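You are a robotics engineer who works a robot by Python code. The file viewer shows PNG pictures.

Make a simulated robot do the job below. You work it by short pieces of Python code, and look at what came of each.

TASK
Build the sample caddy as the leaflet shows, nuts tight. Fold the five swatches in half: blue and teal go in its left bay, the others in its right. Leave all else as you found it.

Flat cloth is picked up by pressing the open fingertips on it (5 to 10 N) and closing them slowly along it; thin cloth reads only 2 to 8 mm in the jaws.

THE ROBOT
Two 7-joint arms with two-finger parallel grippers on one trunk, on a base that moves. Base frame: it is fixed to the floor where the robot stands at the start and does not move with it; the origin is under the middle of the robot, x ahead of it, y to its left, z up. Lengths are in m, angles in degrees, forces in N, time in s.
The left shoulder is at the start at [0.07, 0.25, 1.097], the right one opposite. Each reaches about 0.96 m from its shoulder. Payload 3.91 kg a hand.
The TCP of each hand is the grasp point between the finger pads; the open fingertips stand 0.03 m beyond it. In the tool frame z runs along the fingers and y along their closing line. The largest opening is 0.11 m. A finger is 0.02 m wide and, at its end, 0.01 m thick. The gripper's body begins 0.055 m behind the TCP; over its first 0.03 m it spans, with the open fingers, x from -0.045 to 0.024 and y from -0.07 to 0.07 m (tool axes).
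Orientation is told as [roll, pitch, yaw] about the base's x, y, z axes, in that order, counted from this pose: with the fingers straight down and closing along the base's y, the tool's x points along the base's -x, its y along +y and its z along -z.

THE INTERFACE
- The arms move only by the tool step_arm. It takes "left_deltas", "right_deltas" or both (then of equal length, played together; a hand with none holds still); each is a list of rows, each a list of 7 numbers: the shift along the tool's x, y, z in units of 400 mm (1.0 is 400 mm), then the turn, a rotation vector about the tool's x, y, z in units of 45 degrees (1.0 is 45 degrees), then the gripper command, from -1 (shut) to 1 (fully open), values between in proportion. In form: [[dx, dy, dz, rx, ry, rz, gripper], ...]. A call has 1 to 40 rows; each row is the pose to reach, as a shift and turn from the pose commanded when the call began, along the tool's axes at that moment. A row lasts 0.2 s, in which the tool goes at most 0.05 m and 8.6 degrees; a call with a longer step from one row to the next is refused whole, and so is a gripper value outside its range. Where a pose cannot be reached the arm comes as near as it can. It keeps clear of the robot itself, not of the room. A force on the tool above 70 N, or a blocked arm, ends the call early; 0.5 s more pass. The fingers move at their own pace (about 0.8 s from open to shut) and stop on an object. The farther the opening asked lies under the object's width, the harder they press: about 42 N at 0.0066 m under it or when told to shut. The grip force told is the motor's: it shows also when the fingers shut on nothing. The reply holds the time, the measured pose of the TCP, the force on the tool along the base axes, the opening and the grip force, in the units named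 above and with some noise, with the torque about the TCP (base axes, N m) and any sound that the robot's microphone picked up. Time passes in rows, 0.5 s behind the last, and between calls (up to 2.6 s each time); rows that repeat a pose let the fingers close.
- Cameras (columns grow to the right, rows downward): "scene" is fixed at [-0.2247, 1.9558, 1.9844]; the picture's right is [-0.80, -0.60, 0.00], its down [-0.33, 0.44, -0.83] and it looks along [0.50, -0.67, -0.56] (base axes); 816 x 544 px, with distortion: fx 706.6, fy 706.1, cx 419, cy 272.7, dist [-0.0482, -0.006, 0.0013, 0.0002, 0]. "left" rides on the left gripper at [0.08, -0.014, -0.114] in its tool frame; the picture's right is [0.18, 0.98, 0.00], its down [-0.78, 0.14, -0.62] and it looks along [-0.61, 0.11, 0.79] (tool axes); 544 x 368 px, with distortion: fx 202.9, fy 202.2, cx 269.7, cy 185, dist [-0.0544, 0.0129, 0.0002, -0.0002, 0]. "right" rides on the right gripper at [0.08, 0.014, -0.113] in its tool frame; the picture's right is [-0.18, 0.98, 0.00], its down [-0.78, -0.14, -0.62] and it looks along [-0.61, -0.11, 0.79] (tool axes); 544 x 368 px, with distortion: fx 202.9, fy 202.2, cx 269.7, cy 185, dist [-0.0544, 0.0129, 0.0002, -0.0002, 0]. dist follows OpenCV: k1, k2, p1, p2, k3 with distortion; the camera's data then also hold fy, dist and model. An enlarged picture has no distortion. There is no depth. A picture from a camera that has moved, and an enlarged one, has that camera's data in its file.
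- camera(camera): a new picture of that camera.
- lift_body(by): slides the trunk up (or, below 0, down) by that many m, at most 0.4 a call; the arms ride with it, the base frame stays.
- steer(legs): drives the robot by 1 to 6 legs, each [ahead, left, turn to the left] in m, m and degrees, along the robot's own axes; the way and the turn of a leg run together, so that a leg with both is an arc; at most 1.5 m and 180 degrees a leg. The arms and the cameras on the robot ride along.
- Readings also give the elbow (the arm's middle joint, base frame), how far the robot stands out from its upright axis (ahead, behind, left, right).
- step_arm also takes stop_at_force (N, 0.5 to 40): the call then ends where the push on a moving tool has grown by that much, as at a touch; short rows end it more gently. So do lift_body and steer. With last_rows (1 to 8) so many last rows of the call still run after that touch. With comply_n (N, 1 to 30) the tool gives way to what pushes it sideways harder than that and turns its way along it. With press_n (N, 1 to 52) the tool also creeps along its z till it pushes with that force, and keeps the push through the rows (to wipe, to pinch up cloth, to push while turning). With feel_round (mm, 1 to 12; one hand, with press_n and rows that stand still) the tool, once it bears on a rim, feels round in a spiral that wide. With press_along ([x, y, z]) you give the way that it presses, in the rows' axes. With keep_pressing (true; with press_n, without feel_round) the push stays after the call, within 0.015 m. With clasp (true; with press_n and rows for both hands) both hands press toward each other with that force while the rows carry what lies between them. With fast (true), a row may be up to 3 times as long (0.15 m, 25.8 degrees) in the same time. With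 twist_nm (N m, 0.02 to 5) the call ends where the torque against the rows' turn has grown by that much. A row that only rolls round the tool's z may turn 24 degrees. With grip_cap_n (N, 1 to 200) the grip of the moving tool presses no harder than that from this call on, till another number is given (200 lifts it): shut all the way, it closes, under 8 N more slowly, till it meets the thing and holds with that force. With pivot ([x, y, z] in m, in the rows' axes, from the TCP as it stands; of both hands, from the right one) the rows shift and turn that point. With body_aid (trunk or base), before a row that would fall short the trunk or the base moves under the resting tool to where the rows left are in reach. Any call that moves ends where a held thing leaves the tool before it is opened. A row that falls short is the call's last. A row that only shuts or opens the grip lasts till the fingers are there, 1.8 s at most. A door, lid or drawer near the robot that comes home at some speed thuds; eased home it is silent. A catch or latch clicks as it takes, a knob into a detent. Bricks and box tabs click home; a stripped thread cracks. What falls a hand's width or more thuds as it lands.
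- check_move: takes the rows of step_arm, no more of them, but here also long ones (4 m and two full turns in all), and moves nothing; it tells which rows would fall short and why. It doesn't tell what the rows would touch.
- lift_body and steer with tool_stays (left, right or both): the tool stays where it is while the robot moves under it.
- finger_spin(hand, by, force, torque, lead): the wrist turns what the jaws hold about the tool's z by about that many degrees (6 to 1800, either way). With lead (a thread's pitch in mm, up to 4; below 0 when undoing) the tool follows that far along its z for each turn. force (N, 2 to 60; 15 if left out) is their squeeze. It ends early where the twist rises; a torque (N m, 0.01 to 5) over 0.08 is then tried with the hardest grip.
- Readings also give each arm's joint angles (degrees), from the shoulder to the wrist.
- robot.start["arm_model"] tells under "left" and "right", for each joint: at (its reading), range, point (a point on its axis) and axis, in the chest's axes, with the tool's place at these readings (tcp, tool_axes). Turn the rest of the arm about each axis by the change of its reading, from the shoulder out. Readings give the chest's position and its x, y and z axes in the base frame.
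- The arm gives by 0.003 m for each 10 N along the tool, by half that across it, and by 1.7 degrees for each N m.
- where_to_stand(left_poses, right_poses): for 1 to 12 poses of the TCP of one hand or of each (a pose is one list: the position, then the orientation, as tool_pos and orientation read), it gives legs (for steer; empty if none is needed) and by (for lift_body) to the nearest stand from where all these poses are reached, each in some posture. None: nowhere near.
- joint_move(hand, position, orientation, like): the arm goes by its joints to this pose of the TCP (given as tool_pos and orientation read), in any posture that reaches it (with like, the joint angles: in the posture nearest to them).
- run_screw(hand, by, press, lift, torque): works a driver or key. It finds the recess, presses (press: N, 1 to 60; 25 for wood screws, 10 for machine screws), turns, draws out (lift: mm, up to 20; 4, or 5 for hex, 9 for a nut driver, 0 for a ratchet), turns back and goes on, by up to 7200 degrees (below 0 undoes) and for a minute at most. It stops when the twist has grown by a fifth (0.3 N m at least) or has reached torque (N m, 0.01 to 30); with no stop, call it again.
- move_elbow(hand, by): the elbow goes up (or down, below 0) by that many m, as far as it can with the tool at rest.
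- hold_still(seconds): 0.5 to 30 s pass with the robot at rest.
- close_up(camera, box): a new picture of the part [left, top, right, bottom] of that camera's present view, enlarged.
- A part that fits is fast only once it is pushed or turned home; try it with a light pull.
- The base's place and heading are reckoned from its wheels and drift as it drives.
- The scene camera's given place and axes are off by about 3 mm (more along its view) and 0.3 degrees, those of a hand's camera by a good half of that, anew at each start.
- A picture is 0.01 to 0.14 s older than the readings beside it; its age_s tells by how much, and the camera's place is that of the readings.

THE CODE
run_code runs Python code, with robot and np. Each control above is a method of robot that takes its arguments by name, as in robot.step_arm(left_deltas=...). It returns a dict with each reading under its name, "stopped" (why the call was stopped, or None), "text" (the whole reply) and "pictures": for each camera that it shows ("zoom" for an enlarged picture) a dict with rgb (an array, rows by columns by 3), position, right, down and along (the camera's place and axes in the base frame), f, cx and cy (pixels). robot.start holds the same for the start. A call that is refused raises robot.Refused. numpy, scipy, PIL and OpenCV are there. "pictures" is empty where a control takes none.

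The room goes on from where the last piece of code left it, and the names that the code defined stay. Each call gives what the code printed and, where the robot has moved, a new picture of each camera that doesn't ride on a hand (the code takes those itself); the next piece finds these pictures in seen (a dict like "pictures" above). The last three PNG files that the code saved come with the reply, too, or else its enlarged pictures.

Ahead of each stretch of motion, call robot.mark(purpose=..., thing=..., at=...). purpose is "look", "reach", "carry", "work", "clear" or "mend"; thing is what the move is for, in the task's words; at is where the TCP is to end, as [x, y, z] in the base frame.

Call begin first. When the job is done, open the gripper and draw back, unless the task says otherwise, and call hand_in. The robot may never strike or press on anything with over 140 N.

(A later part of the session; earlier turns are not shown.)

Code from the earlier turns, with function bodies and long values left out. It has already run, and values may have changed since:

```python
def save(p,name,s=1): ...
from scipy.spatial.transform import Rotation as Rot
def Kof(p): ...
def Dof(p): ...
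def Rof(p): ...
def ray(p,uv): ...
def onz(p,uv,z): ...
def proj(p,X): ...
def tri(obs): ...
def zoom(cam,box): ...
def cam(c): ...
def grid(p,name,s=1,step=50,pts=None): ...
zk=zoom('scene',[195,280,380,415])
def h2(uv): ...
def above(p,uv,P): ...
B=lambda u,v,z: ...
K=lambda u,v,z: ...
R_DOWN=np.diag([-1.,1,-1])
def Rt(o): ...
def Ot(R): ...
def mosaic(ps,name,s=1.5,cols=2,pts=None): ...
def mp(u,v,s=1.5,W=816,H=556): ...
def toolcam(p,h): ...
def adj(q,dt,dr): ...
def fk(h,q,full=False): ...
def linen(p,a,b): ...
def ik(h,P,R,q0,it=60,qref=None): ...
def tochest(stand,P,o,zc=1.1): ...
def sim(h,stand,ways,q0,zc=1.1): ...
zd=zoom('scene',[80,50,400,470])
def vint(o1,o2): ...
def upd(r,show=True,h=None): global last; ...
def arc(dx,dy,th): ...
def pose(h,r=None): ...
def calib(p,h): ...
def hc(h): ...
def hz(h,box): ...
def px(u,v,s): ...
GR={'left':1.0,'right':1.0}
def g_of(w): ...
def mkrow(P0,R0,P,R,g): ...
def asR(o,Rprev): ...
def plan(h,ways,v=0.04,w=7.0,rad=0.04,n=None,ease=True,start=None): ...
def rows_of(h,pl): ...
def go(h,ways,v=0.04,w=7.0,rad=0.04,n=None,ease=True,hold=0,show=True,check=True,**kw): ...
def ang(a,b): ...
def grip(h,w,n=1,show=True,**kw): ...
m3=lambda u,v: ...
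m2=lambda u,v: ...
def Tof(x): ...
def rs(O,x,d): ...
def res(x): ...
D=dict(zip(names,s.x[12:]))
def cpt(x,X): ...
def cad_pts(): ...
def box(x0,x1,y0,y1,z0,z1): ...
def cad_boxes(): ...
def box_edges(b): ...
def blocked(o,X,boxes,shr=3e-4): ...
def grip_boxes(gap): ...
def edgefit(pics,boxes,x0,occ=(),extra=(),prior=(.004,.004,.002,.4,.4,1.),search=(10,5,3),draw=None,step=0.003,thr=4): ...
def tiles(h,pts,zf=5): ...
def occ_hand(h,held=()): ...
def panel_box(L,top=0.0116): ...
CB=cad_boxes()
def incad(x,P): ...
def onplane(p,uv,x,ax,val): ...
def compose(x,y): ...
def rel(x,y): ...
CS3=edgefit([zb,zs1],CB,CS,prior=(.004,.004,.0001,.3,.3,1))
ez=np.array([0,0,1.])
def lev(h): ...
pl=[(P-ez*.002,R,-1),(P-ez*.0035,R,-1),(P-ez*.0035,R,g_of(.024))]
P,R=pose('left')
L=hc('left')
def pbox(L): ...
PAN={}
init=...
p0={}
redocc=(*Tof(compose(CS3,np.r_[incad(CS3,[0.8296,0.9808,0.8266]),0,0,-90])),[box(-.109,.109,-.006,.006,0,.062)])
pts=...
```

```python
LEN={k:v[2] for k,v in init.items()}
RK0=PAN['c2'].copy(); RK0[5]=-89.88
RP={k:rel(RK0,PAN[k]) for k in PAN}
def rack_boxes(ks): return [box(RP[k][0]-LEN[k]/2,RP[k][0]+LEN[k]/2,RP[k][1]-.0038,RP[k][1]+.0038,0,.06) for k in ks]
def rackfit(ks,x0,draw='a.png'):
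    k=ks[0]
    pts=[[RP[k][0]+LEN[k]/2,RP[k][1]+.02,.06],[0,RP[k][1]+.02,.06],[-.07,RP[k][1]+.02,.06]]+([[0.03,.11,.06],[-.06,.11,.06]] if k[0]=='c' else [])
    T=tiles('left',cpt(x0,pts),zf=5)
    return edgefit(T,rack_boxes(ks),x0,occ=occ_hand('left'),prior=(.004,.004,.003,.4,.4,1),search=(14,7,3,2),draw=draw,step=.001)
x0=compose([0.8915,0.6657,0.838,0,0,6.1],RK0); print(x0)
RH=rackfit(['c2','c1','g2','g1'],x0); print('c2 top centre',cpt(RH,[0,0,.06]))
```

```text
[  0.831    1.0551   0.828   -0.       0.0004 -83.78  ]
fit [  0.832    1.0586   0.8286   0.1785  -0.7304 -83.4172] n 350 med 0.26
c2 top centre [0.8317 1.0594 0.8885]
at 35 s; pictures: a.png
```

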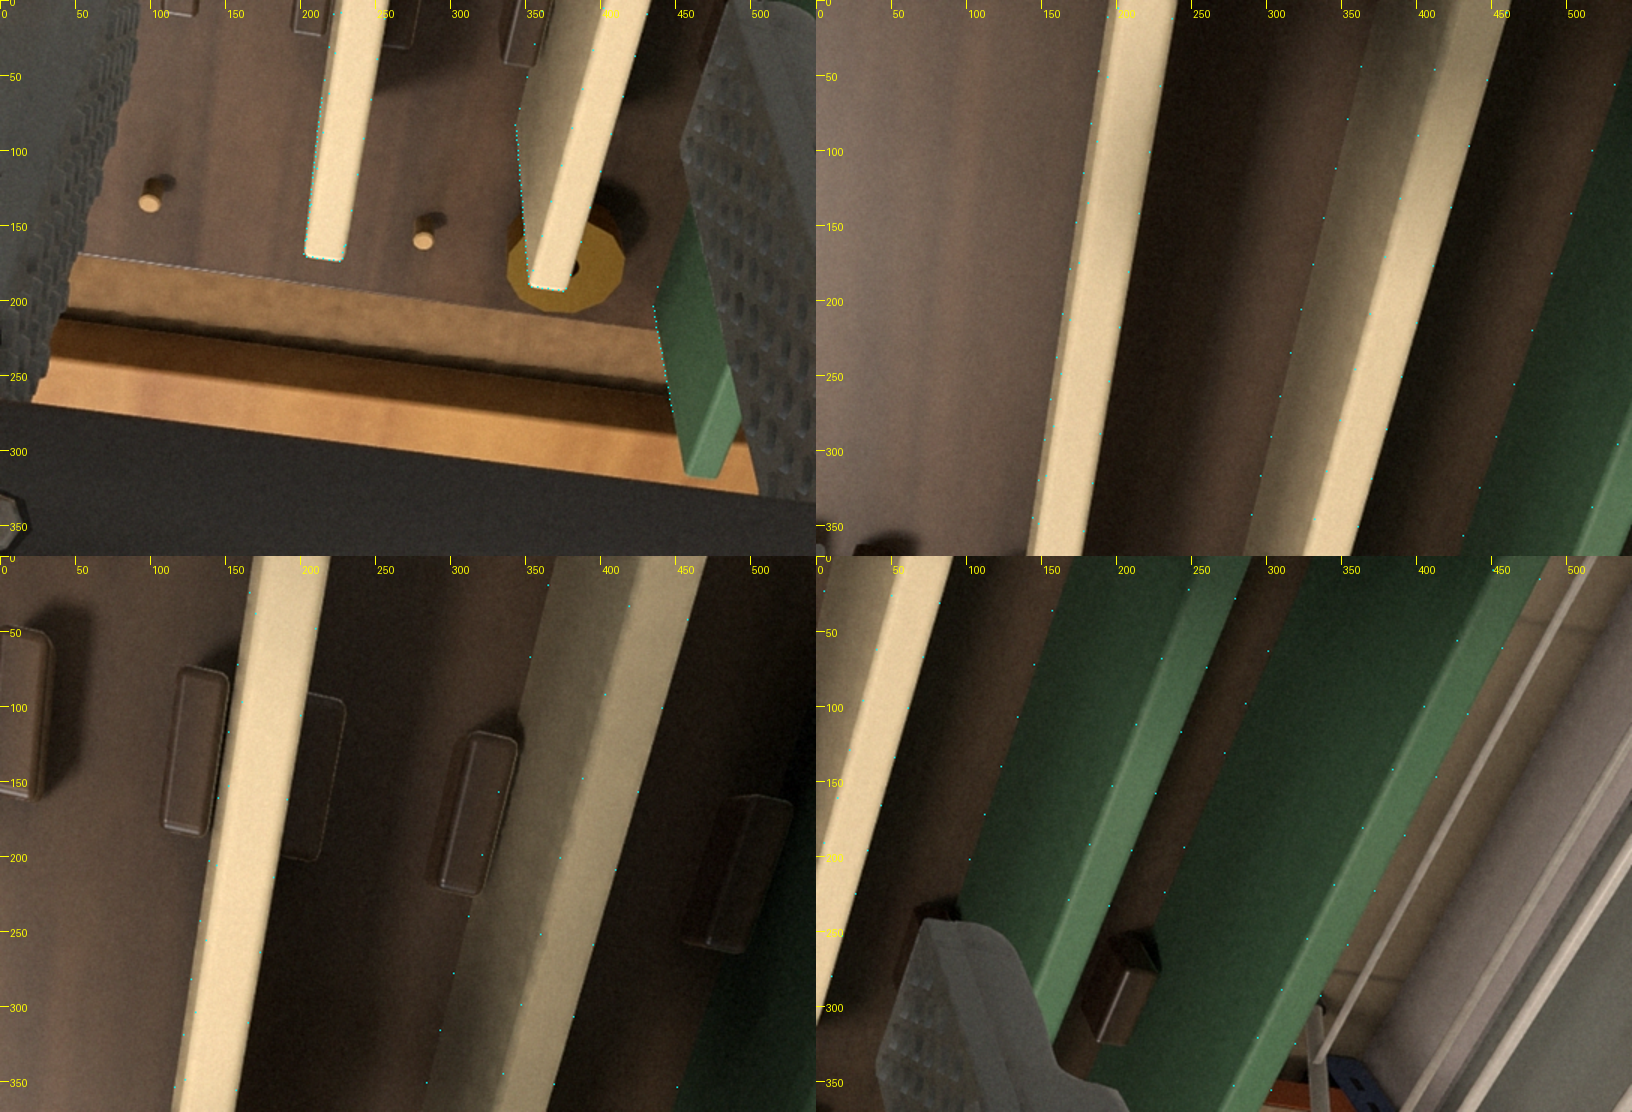

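```python
Tb=tiles('left',cpt(RH,[[-.07,.02,.06],[0.126,.02,.06]]),zf=5)
for uv in ((180,665),(228,670),(163,829),(207,836),(470,729),(517,735),(437,888),(481,896),(0,795),(40,800)):
    print(onplane(Tb[0],mp(*uv),RH,2,0.012))
def tool_in(x,h='left'): return rel(x,lev(h))
print('tool in rack',tool_in(RH))
def delta_to(x,target,h='left',yaw0=None):
    """shift (told frame, level) that brings the TCP to target given in the seen frame x"""
    d=np.array(target)-incad(x,pose(h)[0]); return Rot.from_euler('z',x[5],degrees=True).apply(d)
P,R=pose('left'); Pg=P+delta_to(RH,[0,0,.06+.0116]); print(Pg)
robot.mark(purpose='reach',thing='first cream side panel',at=Pg.tolist())
r=go('left',[(Pg+ez*.04,RH[3:],.024),(Pg,RH[3:],.024)],v=0.025,rad=0.01)
Z=hz('left',[190,0,380,129]); grid(Z,'a.png',2.5)
```

```text
[-0.0776 -0.0105  0.012 ]
[-0.0783 -0.0033  0.012 ]
[-0.0578 -0.0097  0.012 ]
[-0.0581 -0.0026  0.012 ]
[-0.0779  0.0348  0.012 ]
[-0.0784  0.0421  0.012 ]
[-0.0579  0.0354  0.012 ]
[-0.0581  0.0428  0.012 ]
[-0.0577 -0.0357  0.012 ]
[-0.0581 -0.0294  0.012 ]
tool in rack [ 0.0216  0.0033  0.1823  0.014   0.7285 -0.5852]
[0.8312 1.0609 0.9004]
left pos [0.8314, 1.0612, 0.9002] ori [0.1, -0.3, -83.8] F [0.2, 0.1, -0.1] M [-0.01, 0.02, 0.0] gap 0.0248 gf 0.0 q [-53.5, 66.9, 69.6, 91.1, 76.6, -103.3, -66.1] elb [0.478, 1.1539, 1.0103]
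t 36.4 stopped None {"left joints allow a turn about the tool's z of": [100.0, -240.0]}
at 36 s; pictures: scene, a.png
```

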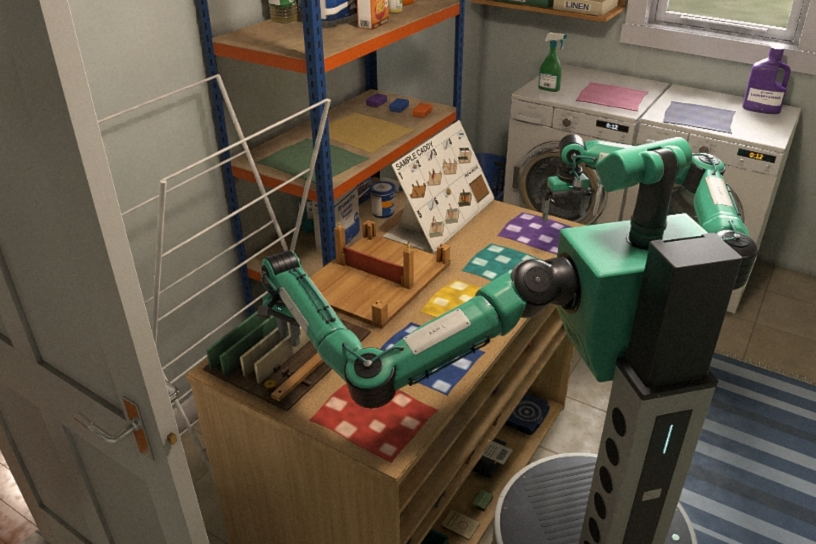

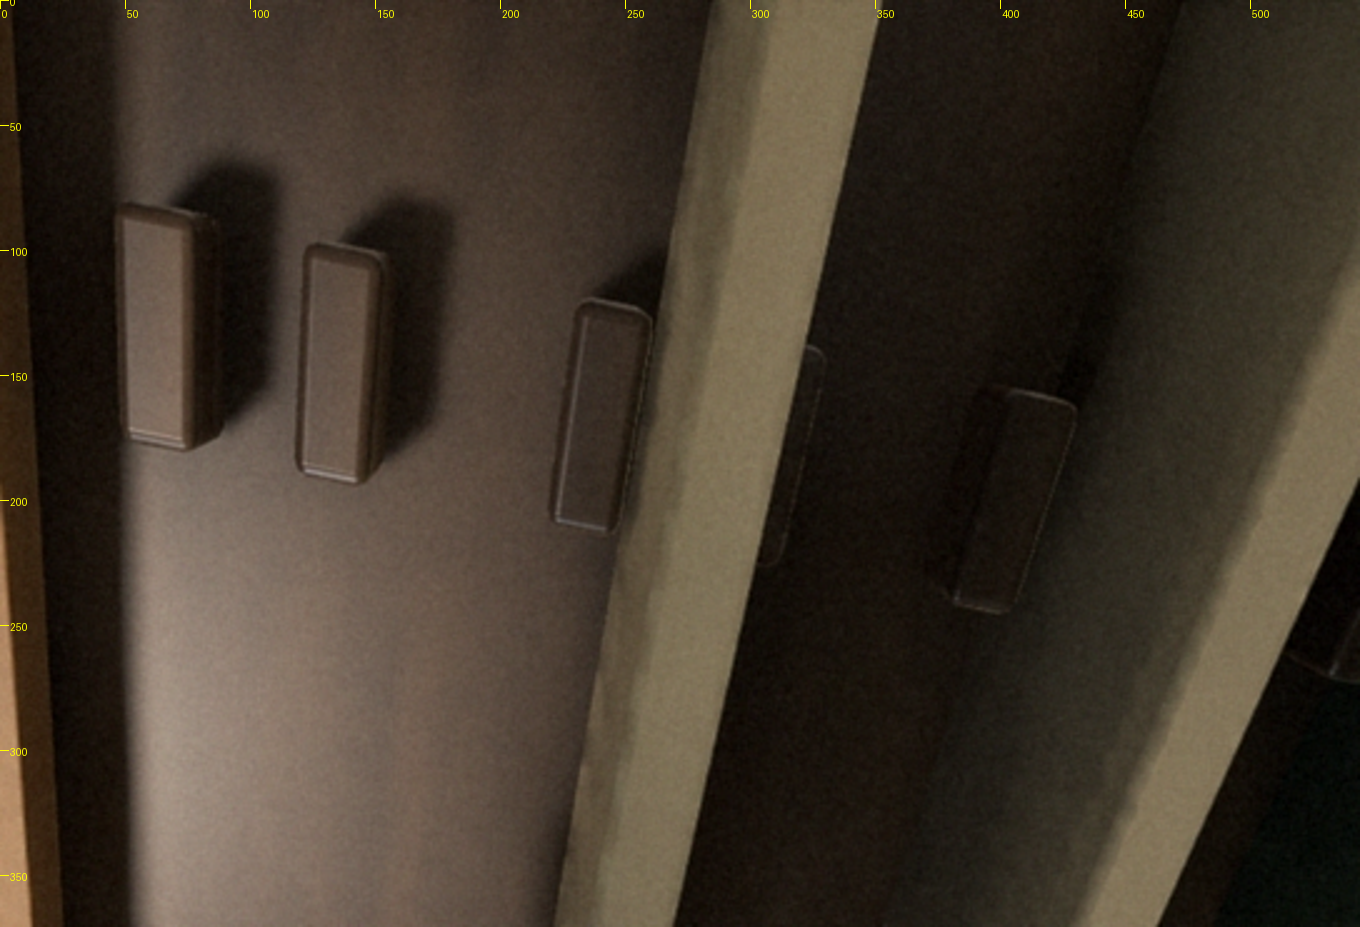

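```python
def blocks(ys): return [box(-.078,-.058,y-.0098,y-.0036,0,.012) for y in ys]
def lowfit(ks,x0,draw='a.png'):
    y=RP[ks[0]][1]
    bl=blocks([0,.045,.09,.135,-.045])+[box(-.078,-.058,yy+.0046,yy+.0106,0,.012) for yy in (-.045,0,.045,.09)]
    bl=[b for b in bl if b[0][1]<y]
    T=tiles('left',cpt(x0,[[-.068,y-.02,.012],[-.068,y+.02,.012],[-.01,y+.03,.06],[-.05,y+.09,.06]]),zf=4)
    return edgefit(T,rack_boxes(ks)+bl,x0,occ=occ_hand('left'),prior=(.003,.003,.002,.2,.2,1),search=(10,5,3,2),draw=draw,step=.001,thr=3)
RL=lowfit(['c2','c1','g2','g1'],RH); print('tool in rack',tool_in(RL))
```

```text
fit [  0.8324   1.0588   0.8286   0.1522  -0.7906 -83.3914] n 396 med 0.39
tool in rack [-0.0015 -0.0005  0.0716 -0.0578  0.4895 -0.4099]
at 36 s; pictures: a.png
```

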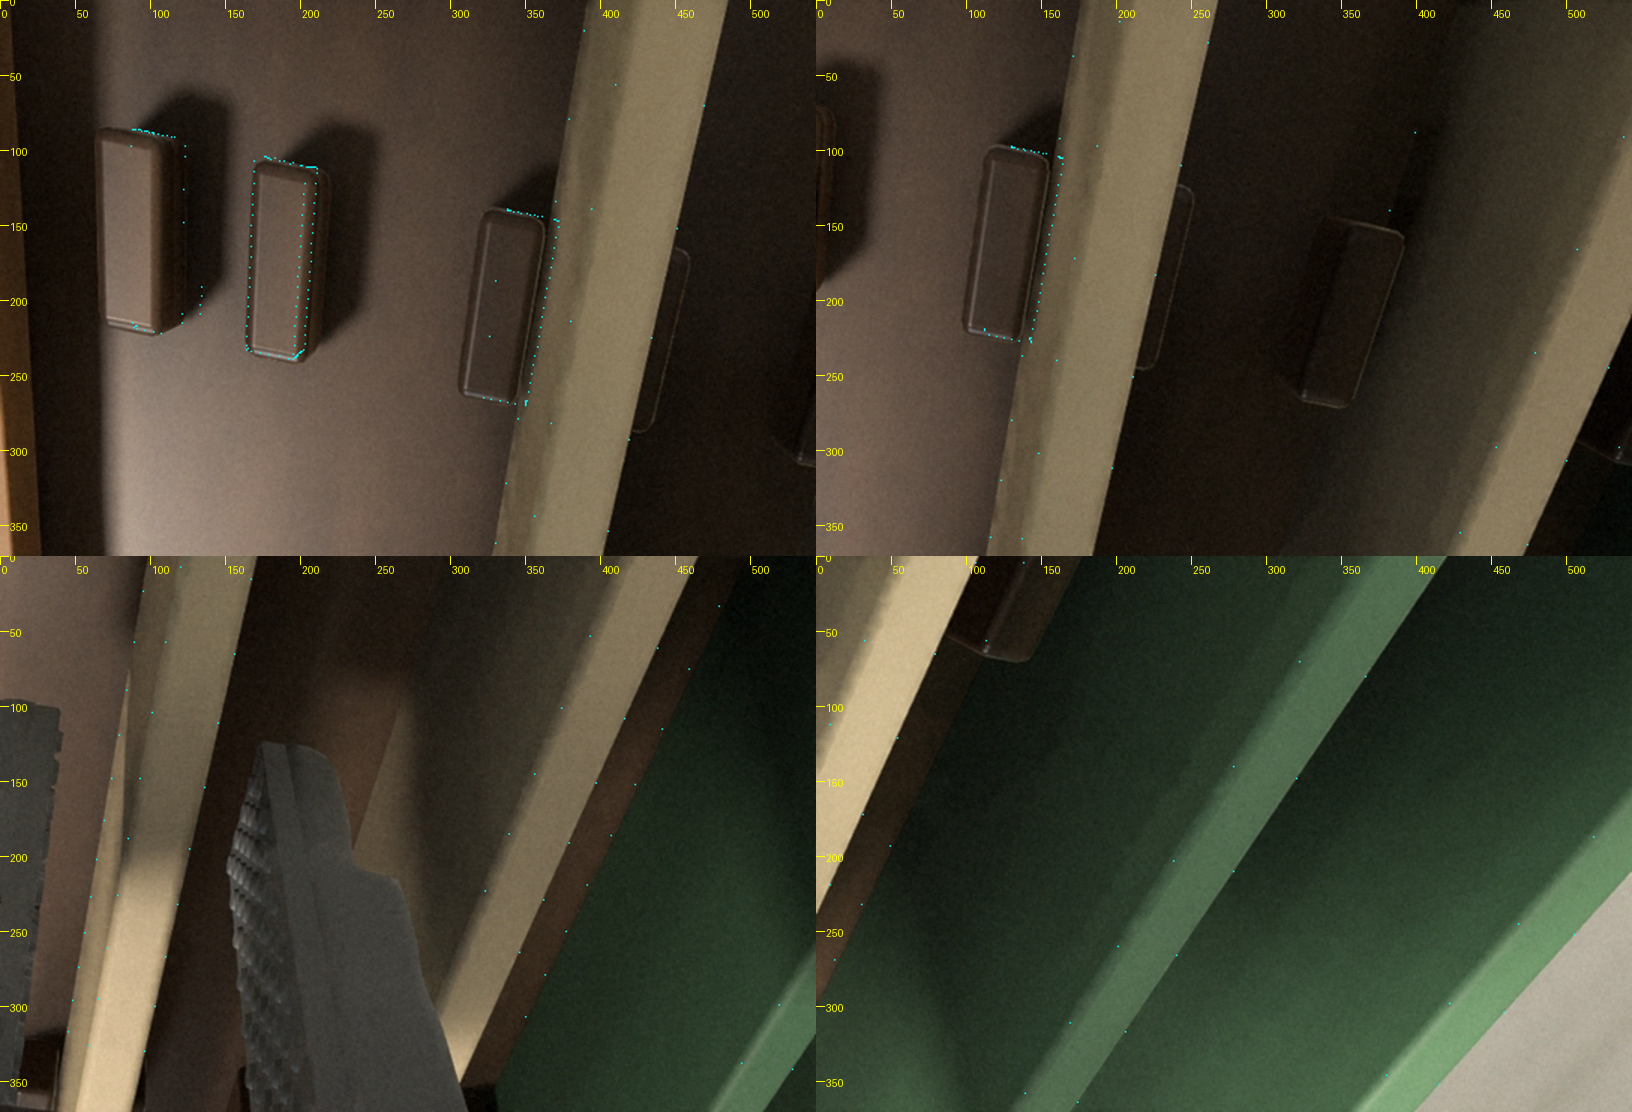

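```python
r=grip('left',0)
pin=rel(lev('left'),RL); print('panel in hand',pin); pin[1]=0.0001; pin[3]=0; pin[5]=0.15
def pose_for(xobj,pin):
    t,R=Tof(xobj); tp,Rp=Tof(pin); Rl=R@Rp.T; return t-Rl@tp, Rl@R_DOWN
YS=D['B']-(D['s0']+D['s1'])/2; XS=D['A']-(D['s0']+D['s1'])/2; print(YS,XS)
CHn=np.array([0.8915,0.667,0.838,-.3,.1,6.3])
Pt,Rtg=pose_for(compose(CHn,[0,YS,0.075,0,0,0]),pin); print(Pt,Ot(Rtg))
robot.mark(purpose='carry',thing='first cream side panel',at=(Pt-ez*.075).tolist())
P,R=pose('left')
r=go('left',[((P[0],P[1],0.985),R),(Pt,Rtg)],v=0.04,w=8,rad=0.015)
L=hc('left'); grid(L,'a.png',2.5,pts=cpt(CHn,cad_pts()))
```

```text
left pos [0.832, 1.0609, 0.9002] ori [0.1, -0.3, -83.3] F [0.4, 0.2, 0.3] M [0.0, 0.01, 0.0] gap 0.0068 gf 41.9 q [-53.4, 67.0, 69.4, 91.0, 76.6, -103.2, -65.5] elb [0.4779, 1.1532, 1.0099]
t 37.0 stopped None {'left_mean force': [0.36, 0.16, 0.1], 'right_mean force': [0.15, 0.06, -0.2], "left joints allow a turn about the tool's z of": [100.0, -240.0]}
panel in hand [ 0.0017  0.     -0.0716  0.0517 -0.4908 -0.0905]
0.1701104763398253 0.13506073289246465
[0.8719 0.8367 0.9837] [-0.3016  0.59    6.1474]
left pos [0.8705, 0.8365, 0.9842] ori [-0.6, 0.5, 5.7] F [0.2, 0.3, -0.6] M [-0.03, 0.03, 0.0] gap 0.0068 gf 42.0 q [-46.9, 91.8, 57.2, 95.3, 92.9, -99.9, 51.6] elb [0.6, 1.0871, 1.111]
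t 40.4 stopped None {"left joints allow a turn about the tool's z of": [220.0, -120.0]}
at 40 s; pictures: scene, a.png
```

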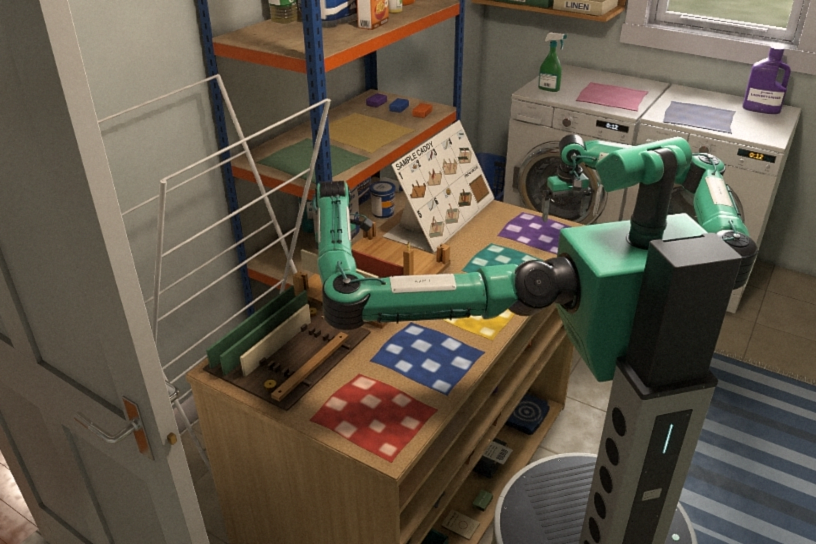

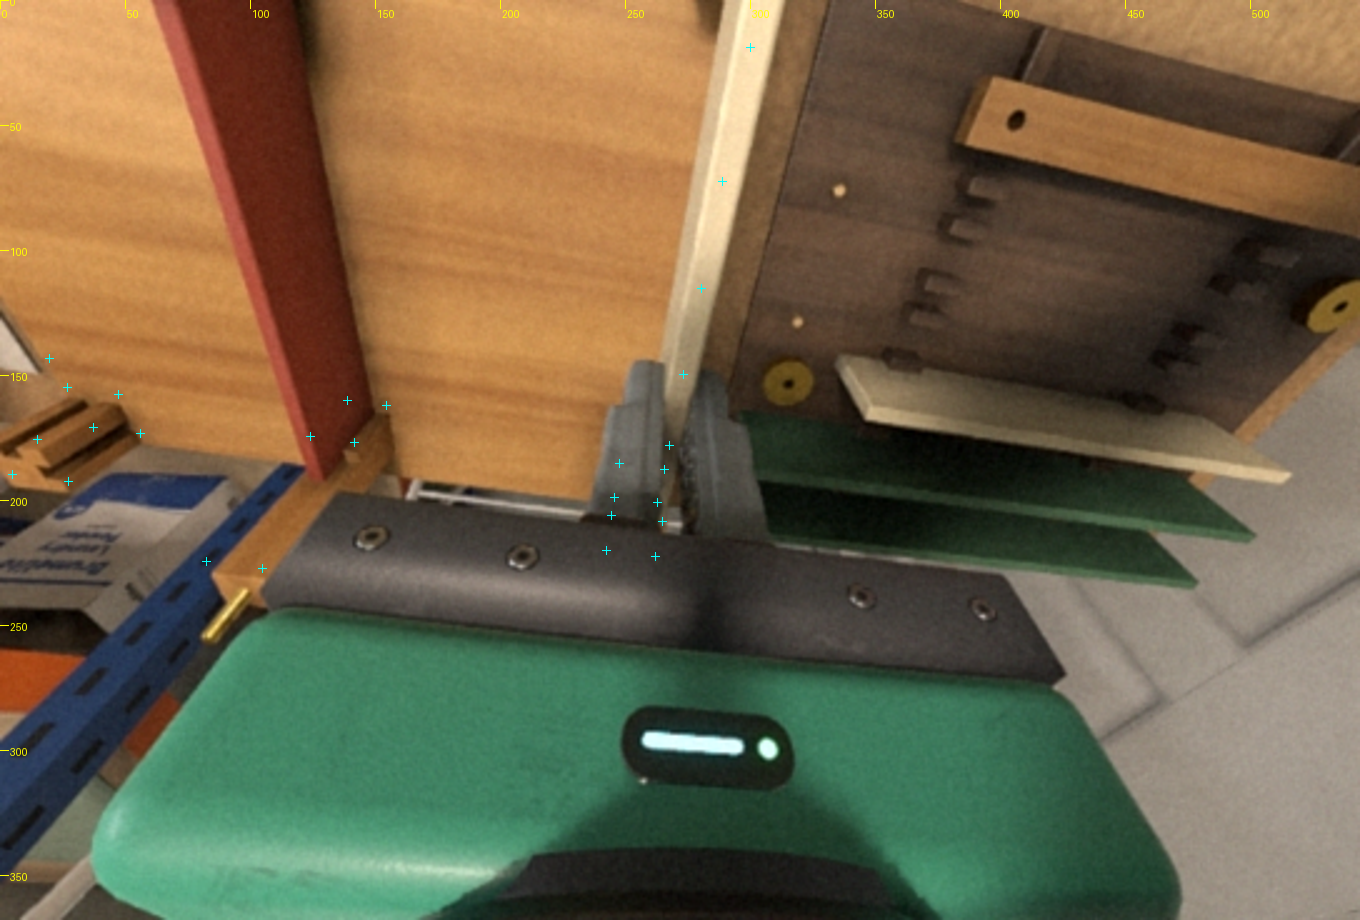

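```python
def rack_in_cad(ks):
    return [box(PAN[k][0]-.0038,PAN[k][0]+.0038,PAN[k][1]-LEN[k]/2,PAN[k][1]+LEN[k]/2,-.010,.05) for k in ks]
DIV=box(-.107,.107,-.0045,.0045,0,.06)
def held_box(pin,L):
    t,R=Tof(pin); c=R_DOWN@t
    return box(c[0]-L/2-.002,c[0]+L/2+.002,-.006,.006,c[2]-.062,c[2]+.002)
T6=tiles('left',cpt(CHn,[[.135,-.17,.02],[.11,0,.03],[.118,0,.12],[.149,.08,0],[.026,.28,.03],[.03,.5,.03],[.09,.4,.05]]),zf=5); print(len(T6))
oc=occ_hand('left',[held_box(pin,.252)])
CH6=edgefit(T6,CB+rack_in_cad(['c1','g2','g1']),CHn,occ=oc,extra=[DIV],prior=(.005,.005,.003,.5,.5,1),search=(22,12,6,3,2),draw='a.png')
y0=rel(CH6,compose(lev('left'),pin)); print('panel in caddy',y0,'off',y0[1]-YS)
CH6b=edgefit(T6,CB,CH6,occ=oc,extra=[DIV],prior=(.005,.005,.003,.5,.5,1),search=(4,2)); print(rel(CH6b,compose(lev('left'),pin)))
zs1=zoom('scene',[270,225,406,316]); grid(zs1,'b.png',2,pts=np.vstack([cpt(compose(CS3,y0),[[x,y,z] for x in (-.126,.126) for y in (-.0038,.0038) for z in (0,.06)]),cpt(CS3,cad_pts())]))
```

```text
7
fit [ 0.895   0.6698  0.8405 -0.6904 -0.3218  6.4291] n 508 med 0.43
panel in caddy [-0.0041  0.1669  0.0742  0.0885  0.3395 -0.5699] off -0.0032354890353768206
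fit [ 0.8935  0.67    0.8424 -0.4834  0.053   6.6675] n 232 med 0.32
[-0.0025  0.1668  0.0716 -0.1145 -0.0354 -0.8127]
at 40 s; pictures: a.png, b.png
```

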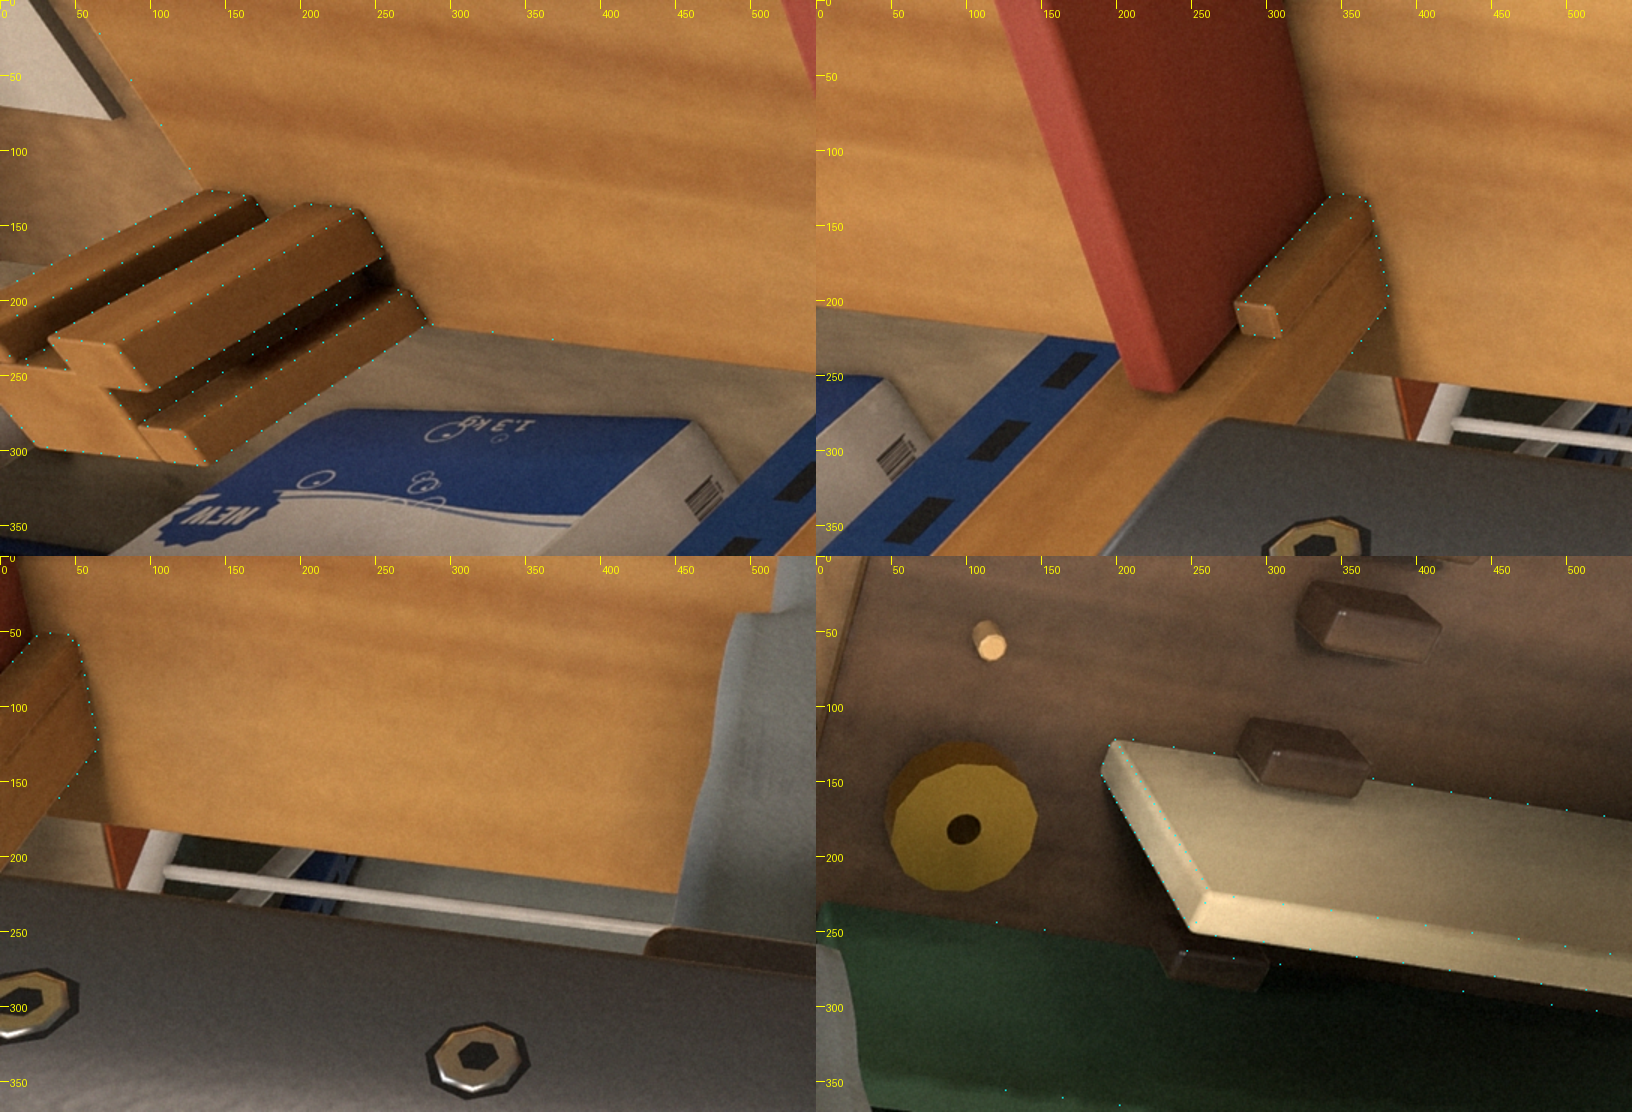

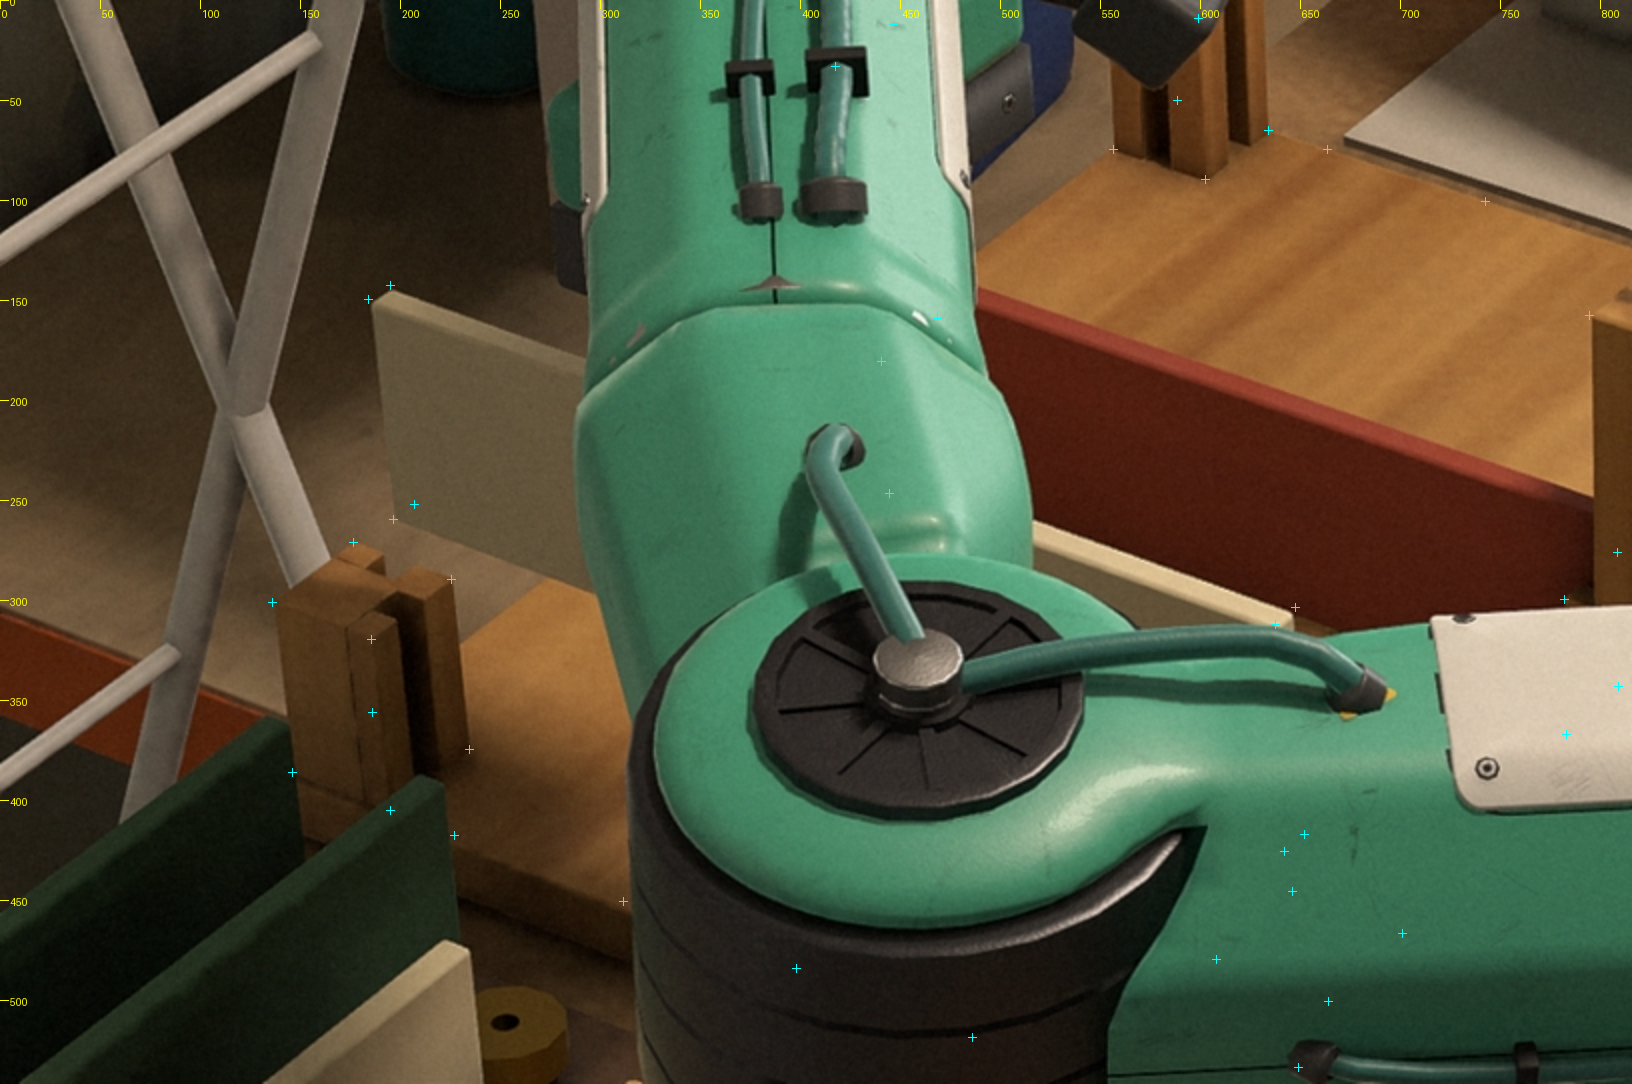

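```python
pin[0]-=0.0003; pin[2]-=0.0005
Pt,Rtg=pose_for(compose(CH6,[0,YS,0.054,0,0,0]),pin)
r=go('left',[(Pt+ez*.008,Rtg),(Pt,Rtg)],v=0.008,rad=0.004)
def measure(CHx,pts,boxes,L_,extra=[DIV],search=(10,5,3,2),draw='a.png',zf=5):
    T=tiles('left',cpt(CHx,pts),zf=zf)
    c=edgefit(T,boxes,CHx,occ=occ_hand('left',[held_box(pin,L_)]),extra=extra,prior=(.004,.004,.003,.4,.4,1),search=search,draw=draw)
    y=rel(c,compose(lev('left'),pin)); print('part in caddy',y); return c,y
def scene_over(y,L_,box_,name='b.png'):
    z=zoom('scene',box_); grid(z,name,2,pts=cpt(compose(CS3,y),[[x,yy,zz] for x in (-L_/2,L_/2) for yy in (-.0038,.0038) for zz in (0,.06)])); return z
CH7,y0=measure(CH6,[[.135,-.17,.02],[.11,0,.03],[.026,.28,.03],[.03,.5,.03],[.09,.4,.05]],CB+rack_in_cad(['c1','g2','g1']),.252,draw=None)
zs1=scene_over(y0,.252,[270,225,406,316])
```

```text
left pos [0.8741, 0.8411, 0.9647] ori [-0.8, 0.1, 6.2] F [0.4, -0.2, -0.9] M [0.04, 0.07, 0.01] gap 0.0068 gf 42.3 q [-47.7, 90.9, 55.7, 95.4, 91.8, -97.2, 51.3] elb [0.5969, 1.0892, 1.1062]
t 41.8 stopped None {"left joints allow a turn about the tool's z of": [220.0, -120.0]}
fit [ 0.895   0.67    0.8401 -0.6501 -0.3866  6.4346] n 406 med 0.44
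part in caddy [ 0.0001  0.1709  0.0545 -0.1502 -0.0011 -0.0778]
at 42 s; pictures: scene, b.png
```

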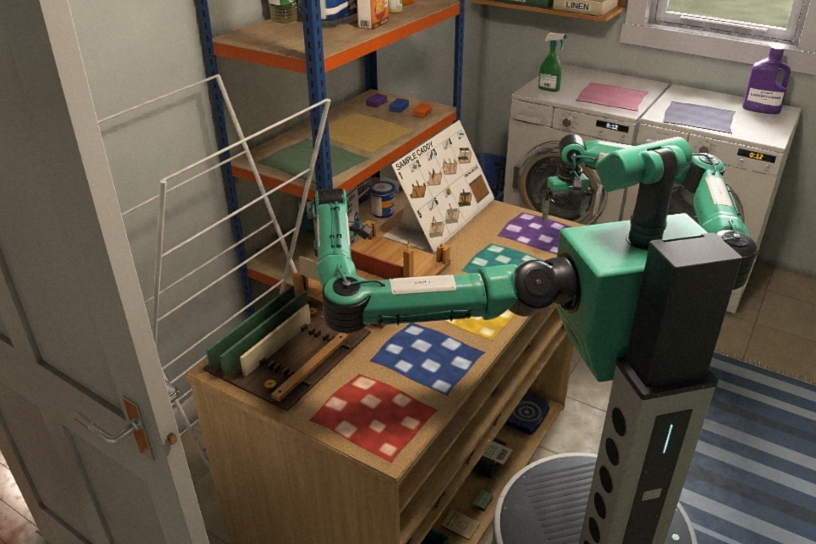

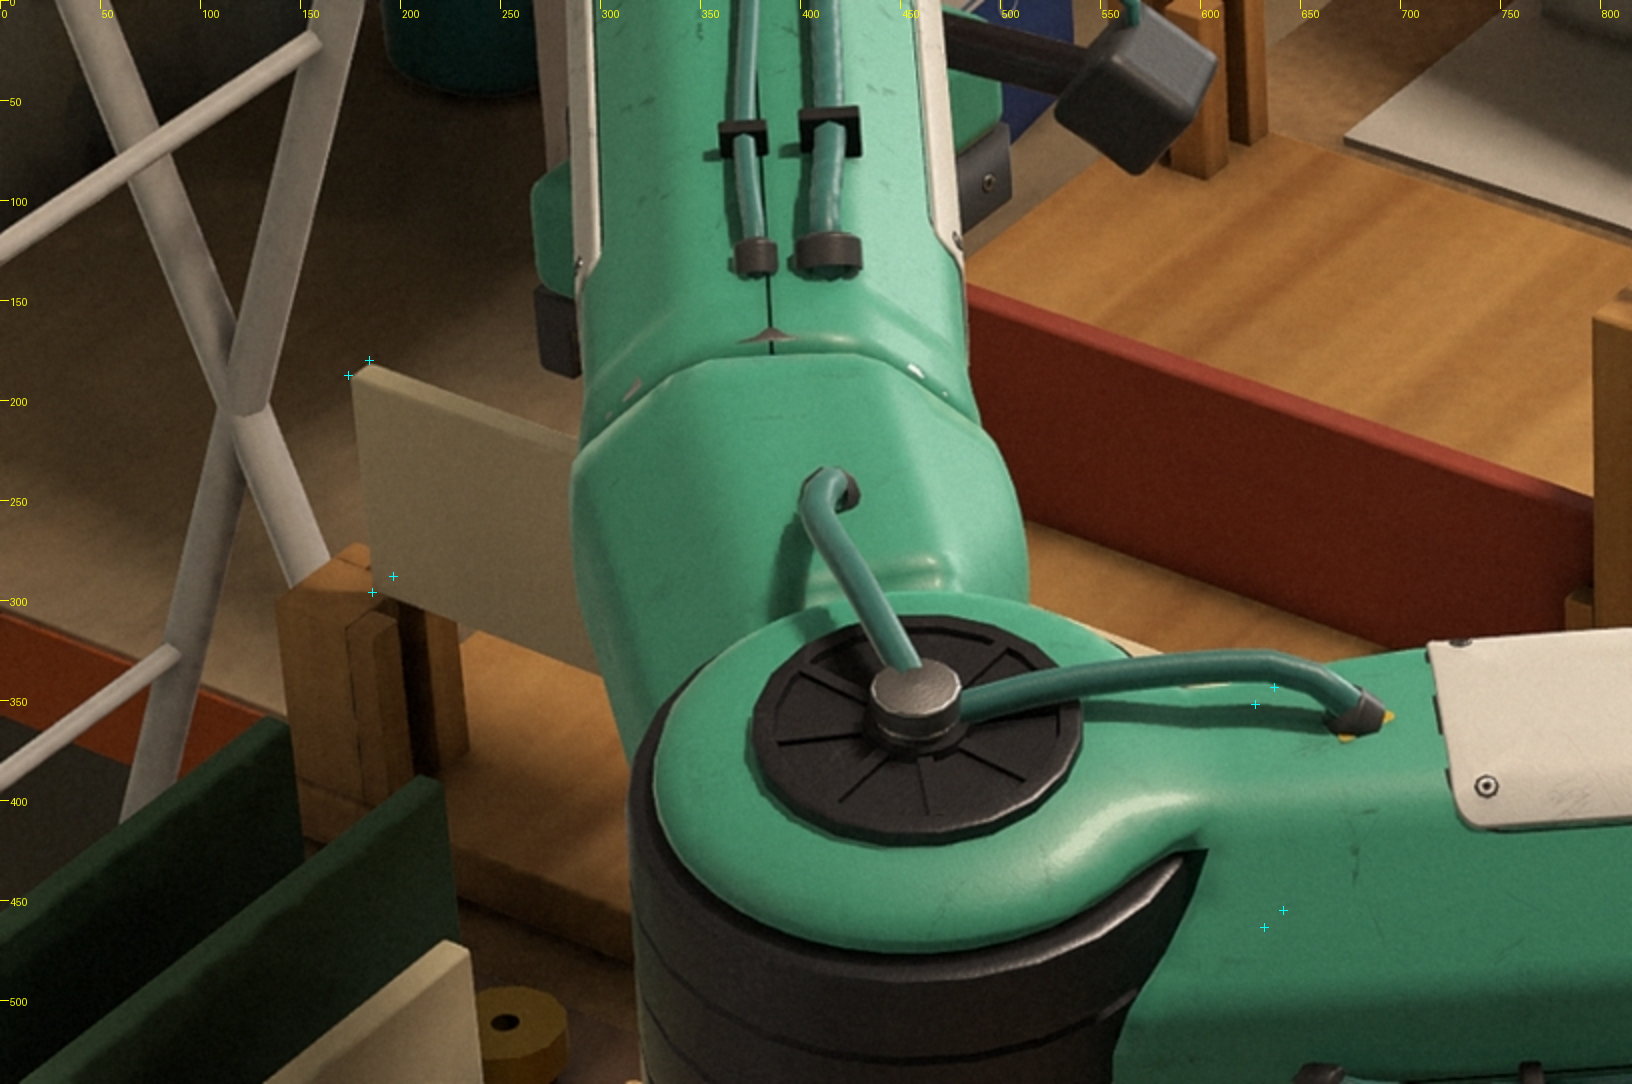

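```python
def insert(CHx,y0,target,depth,force=8):
    t,Rc=Tof(CHx); P,R=pose('left')
    d=Rc@np.array([target[0]-y0[0],target[1]-y0[1],0]); dn=-Rc[:,2]
    R1=Rot.from_rotvec(Rc[:,2]*np.radians(target[2]-y0[5])).as_matrix()@R
    pl=[(P+d+dn*.001,R1,-1)]+[(P+d+dn*s,R1,-1) for s in np.r_[np.arange(.003,.011,.0025),np.arange(.013,depth,.005),depth]]
    r=upd(robot.step_arm(left_deltas=rows_of('left',pl),stop_at_force=force),h='left')
    print('part z now',rel(CHx,compose(lev('left'),pin))); return r
robot.mark(purpose='work',thing='first cream side panel (slide into the left slots)',at=(pose('left')[0]-ez*.0545).tolist())
r=insert(CH7,y0,(0.0003,YS,0),0.061)
```

```text
left pos [0.8746, 0.8393, 0.9104] ori [-0.8, 0.2, 6.7] F [0.7, -0.5, 1.4] M [0.04, -0.01, -0.05] gap 0.0068 gf 41.7 q [-50.3, 90.5, 50.6, 95.8, 90.9, -89.6, 51.7] elb [0.5951, 1.0911, 1.101]
t 45.7 stopped stopped in row 16 (left hand): the force on the tool changed by as much as was asked; the commanded pose now lies on the row's line, as far along as the tool got {"left joints allow a turn about the tool's z of": [220.0, -120.0], 'stopped in row 16 (left hand)': "the force on the tool changed by as much as was asked; the commanded pose now lies on the row's line, as far along as the tool got"}
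part z now [-0.0001  0.1696  0.0001 -0.1465  0.0932  0.4233]
at 46 s; pictures: scene
```

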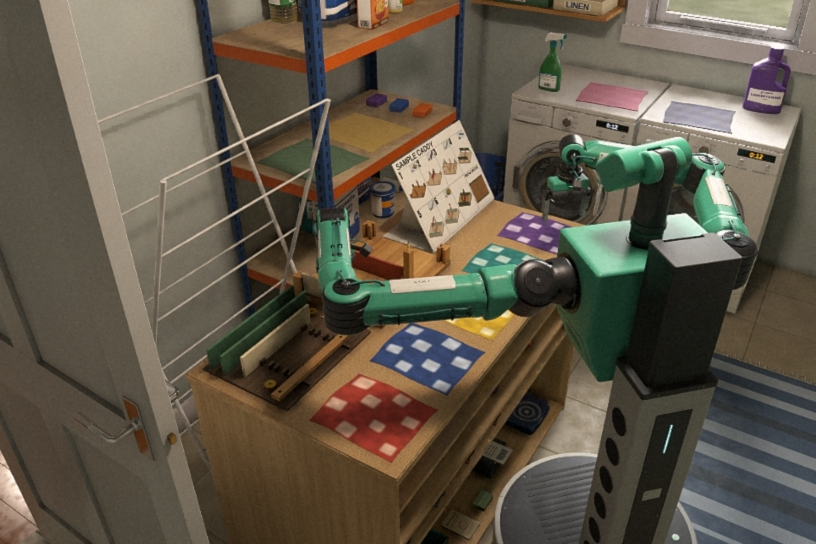

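```python
r=upd(robot.step_arm(left_deltas=[[0,0,d/0.4,0,0,0,-1] for d in (.005,.010,.011,.011,.005,-.001,-.003,-.003,-.003)]),h='left')
print(rel(CH7,compose(lev('left'),pin)))
# leaflet's near edge in the caddy frame
print([incad(CS3,onz(zd,h2(q),0.8208)) for q in ((1140,525),(1292,390),(1006,485))])
zl_=zoom('scene',[375,110,535,260]); grid(zl_,'a.png',2)
```

```text
left pos [0.875, 0.8395, 0.9126] ori [-0.7, 0.2, 6.6] F [-0.1, -0.4, -0.6] M [0.0, 0.01, -0.03] gap 0.0068 gf 41.4 q [-49.7, 90.6, 50.3, 95.8, 90.9, -90.0, 51.6] elb [0.596, 1.09, 1.1022]
t 47.5 stopped None {'left_mean force': [0.01, -0.23, -0.75], 'right_mean force': [0.08, 0.06, -0.03], "left joints allow a turn about the tool's z of": [220.0, -120.0]}
[ 0.0003  0.1699  0.0023 -0.0472  0.0941  0.3224]
[array([-0.0777, -0.218 , -0.0156]), array([-0.0801, -0.6317, -0.0154]), array([ 0.1153, -0.2121, -0.0163])]
at 48 s; pictures: scene, a.png
```

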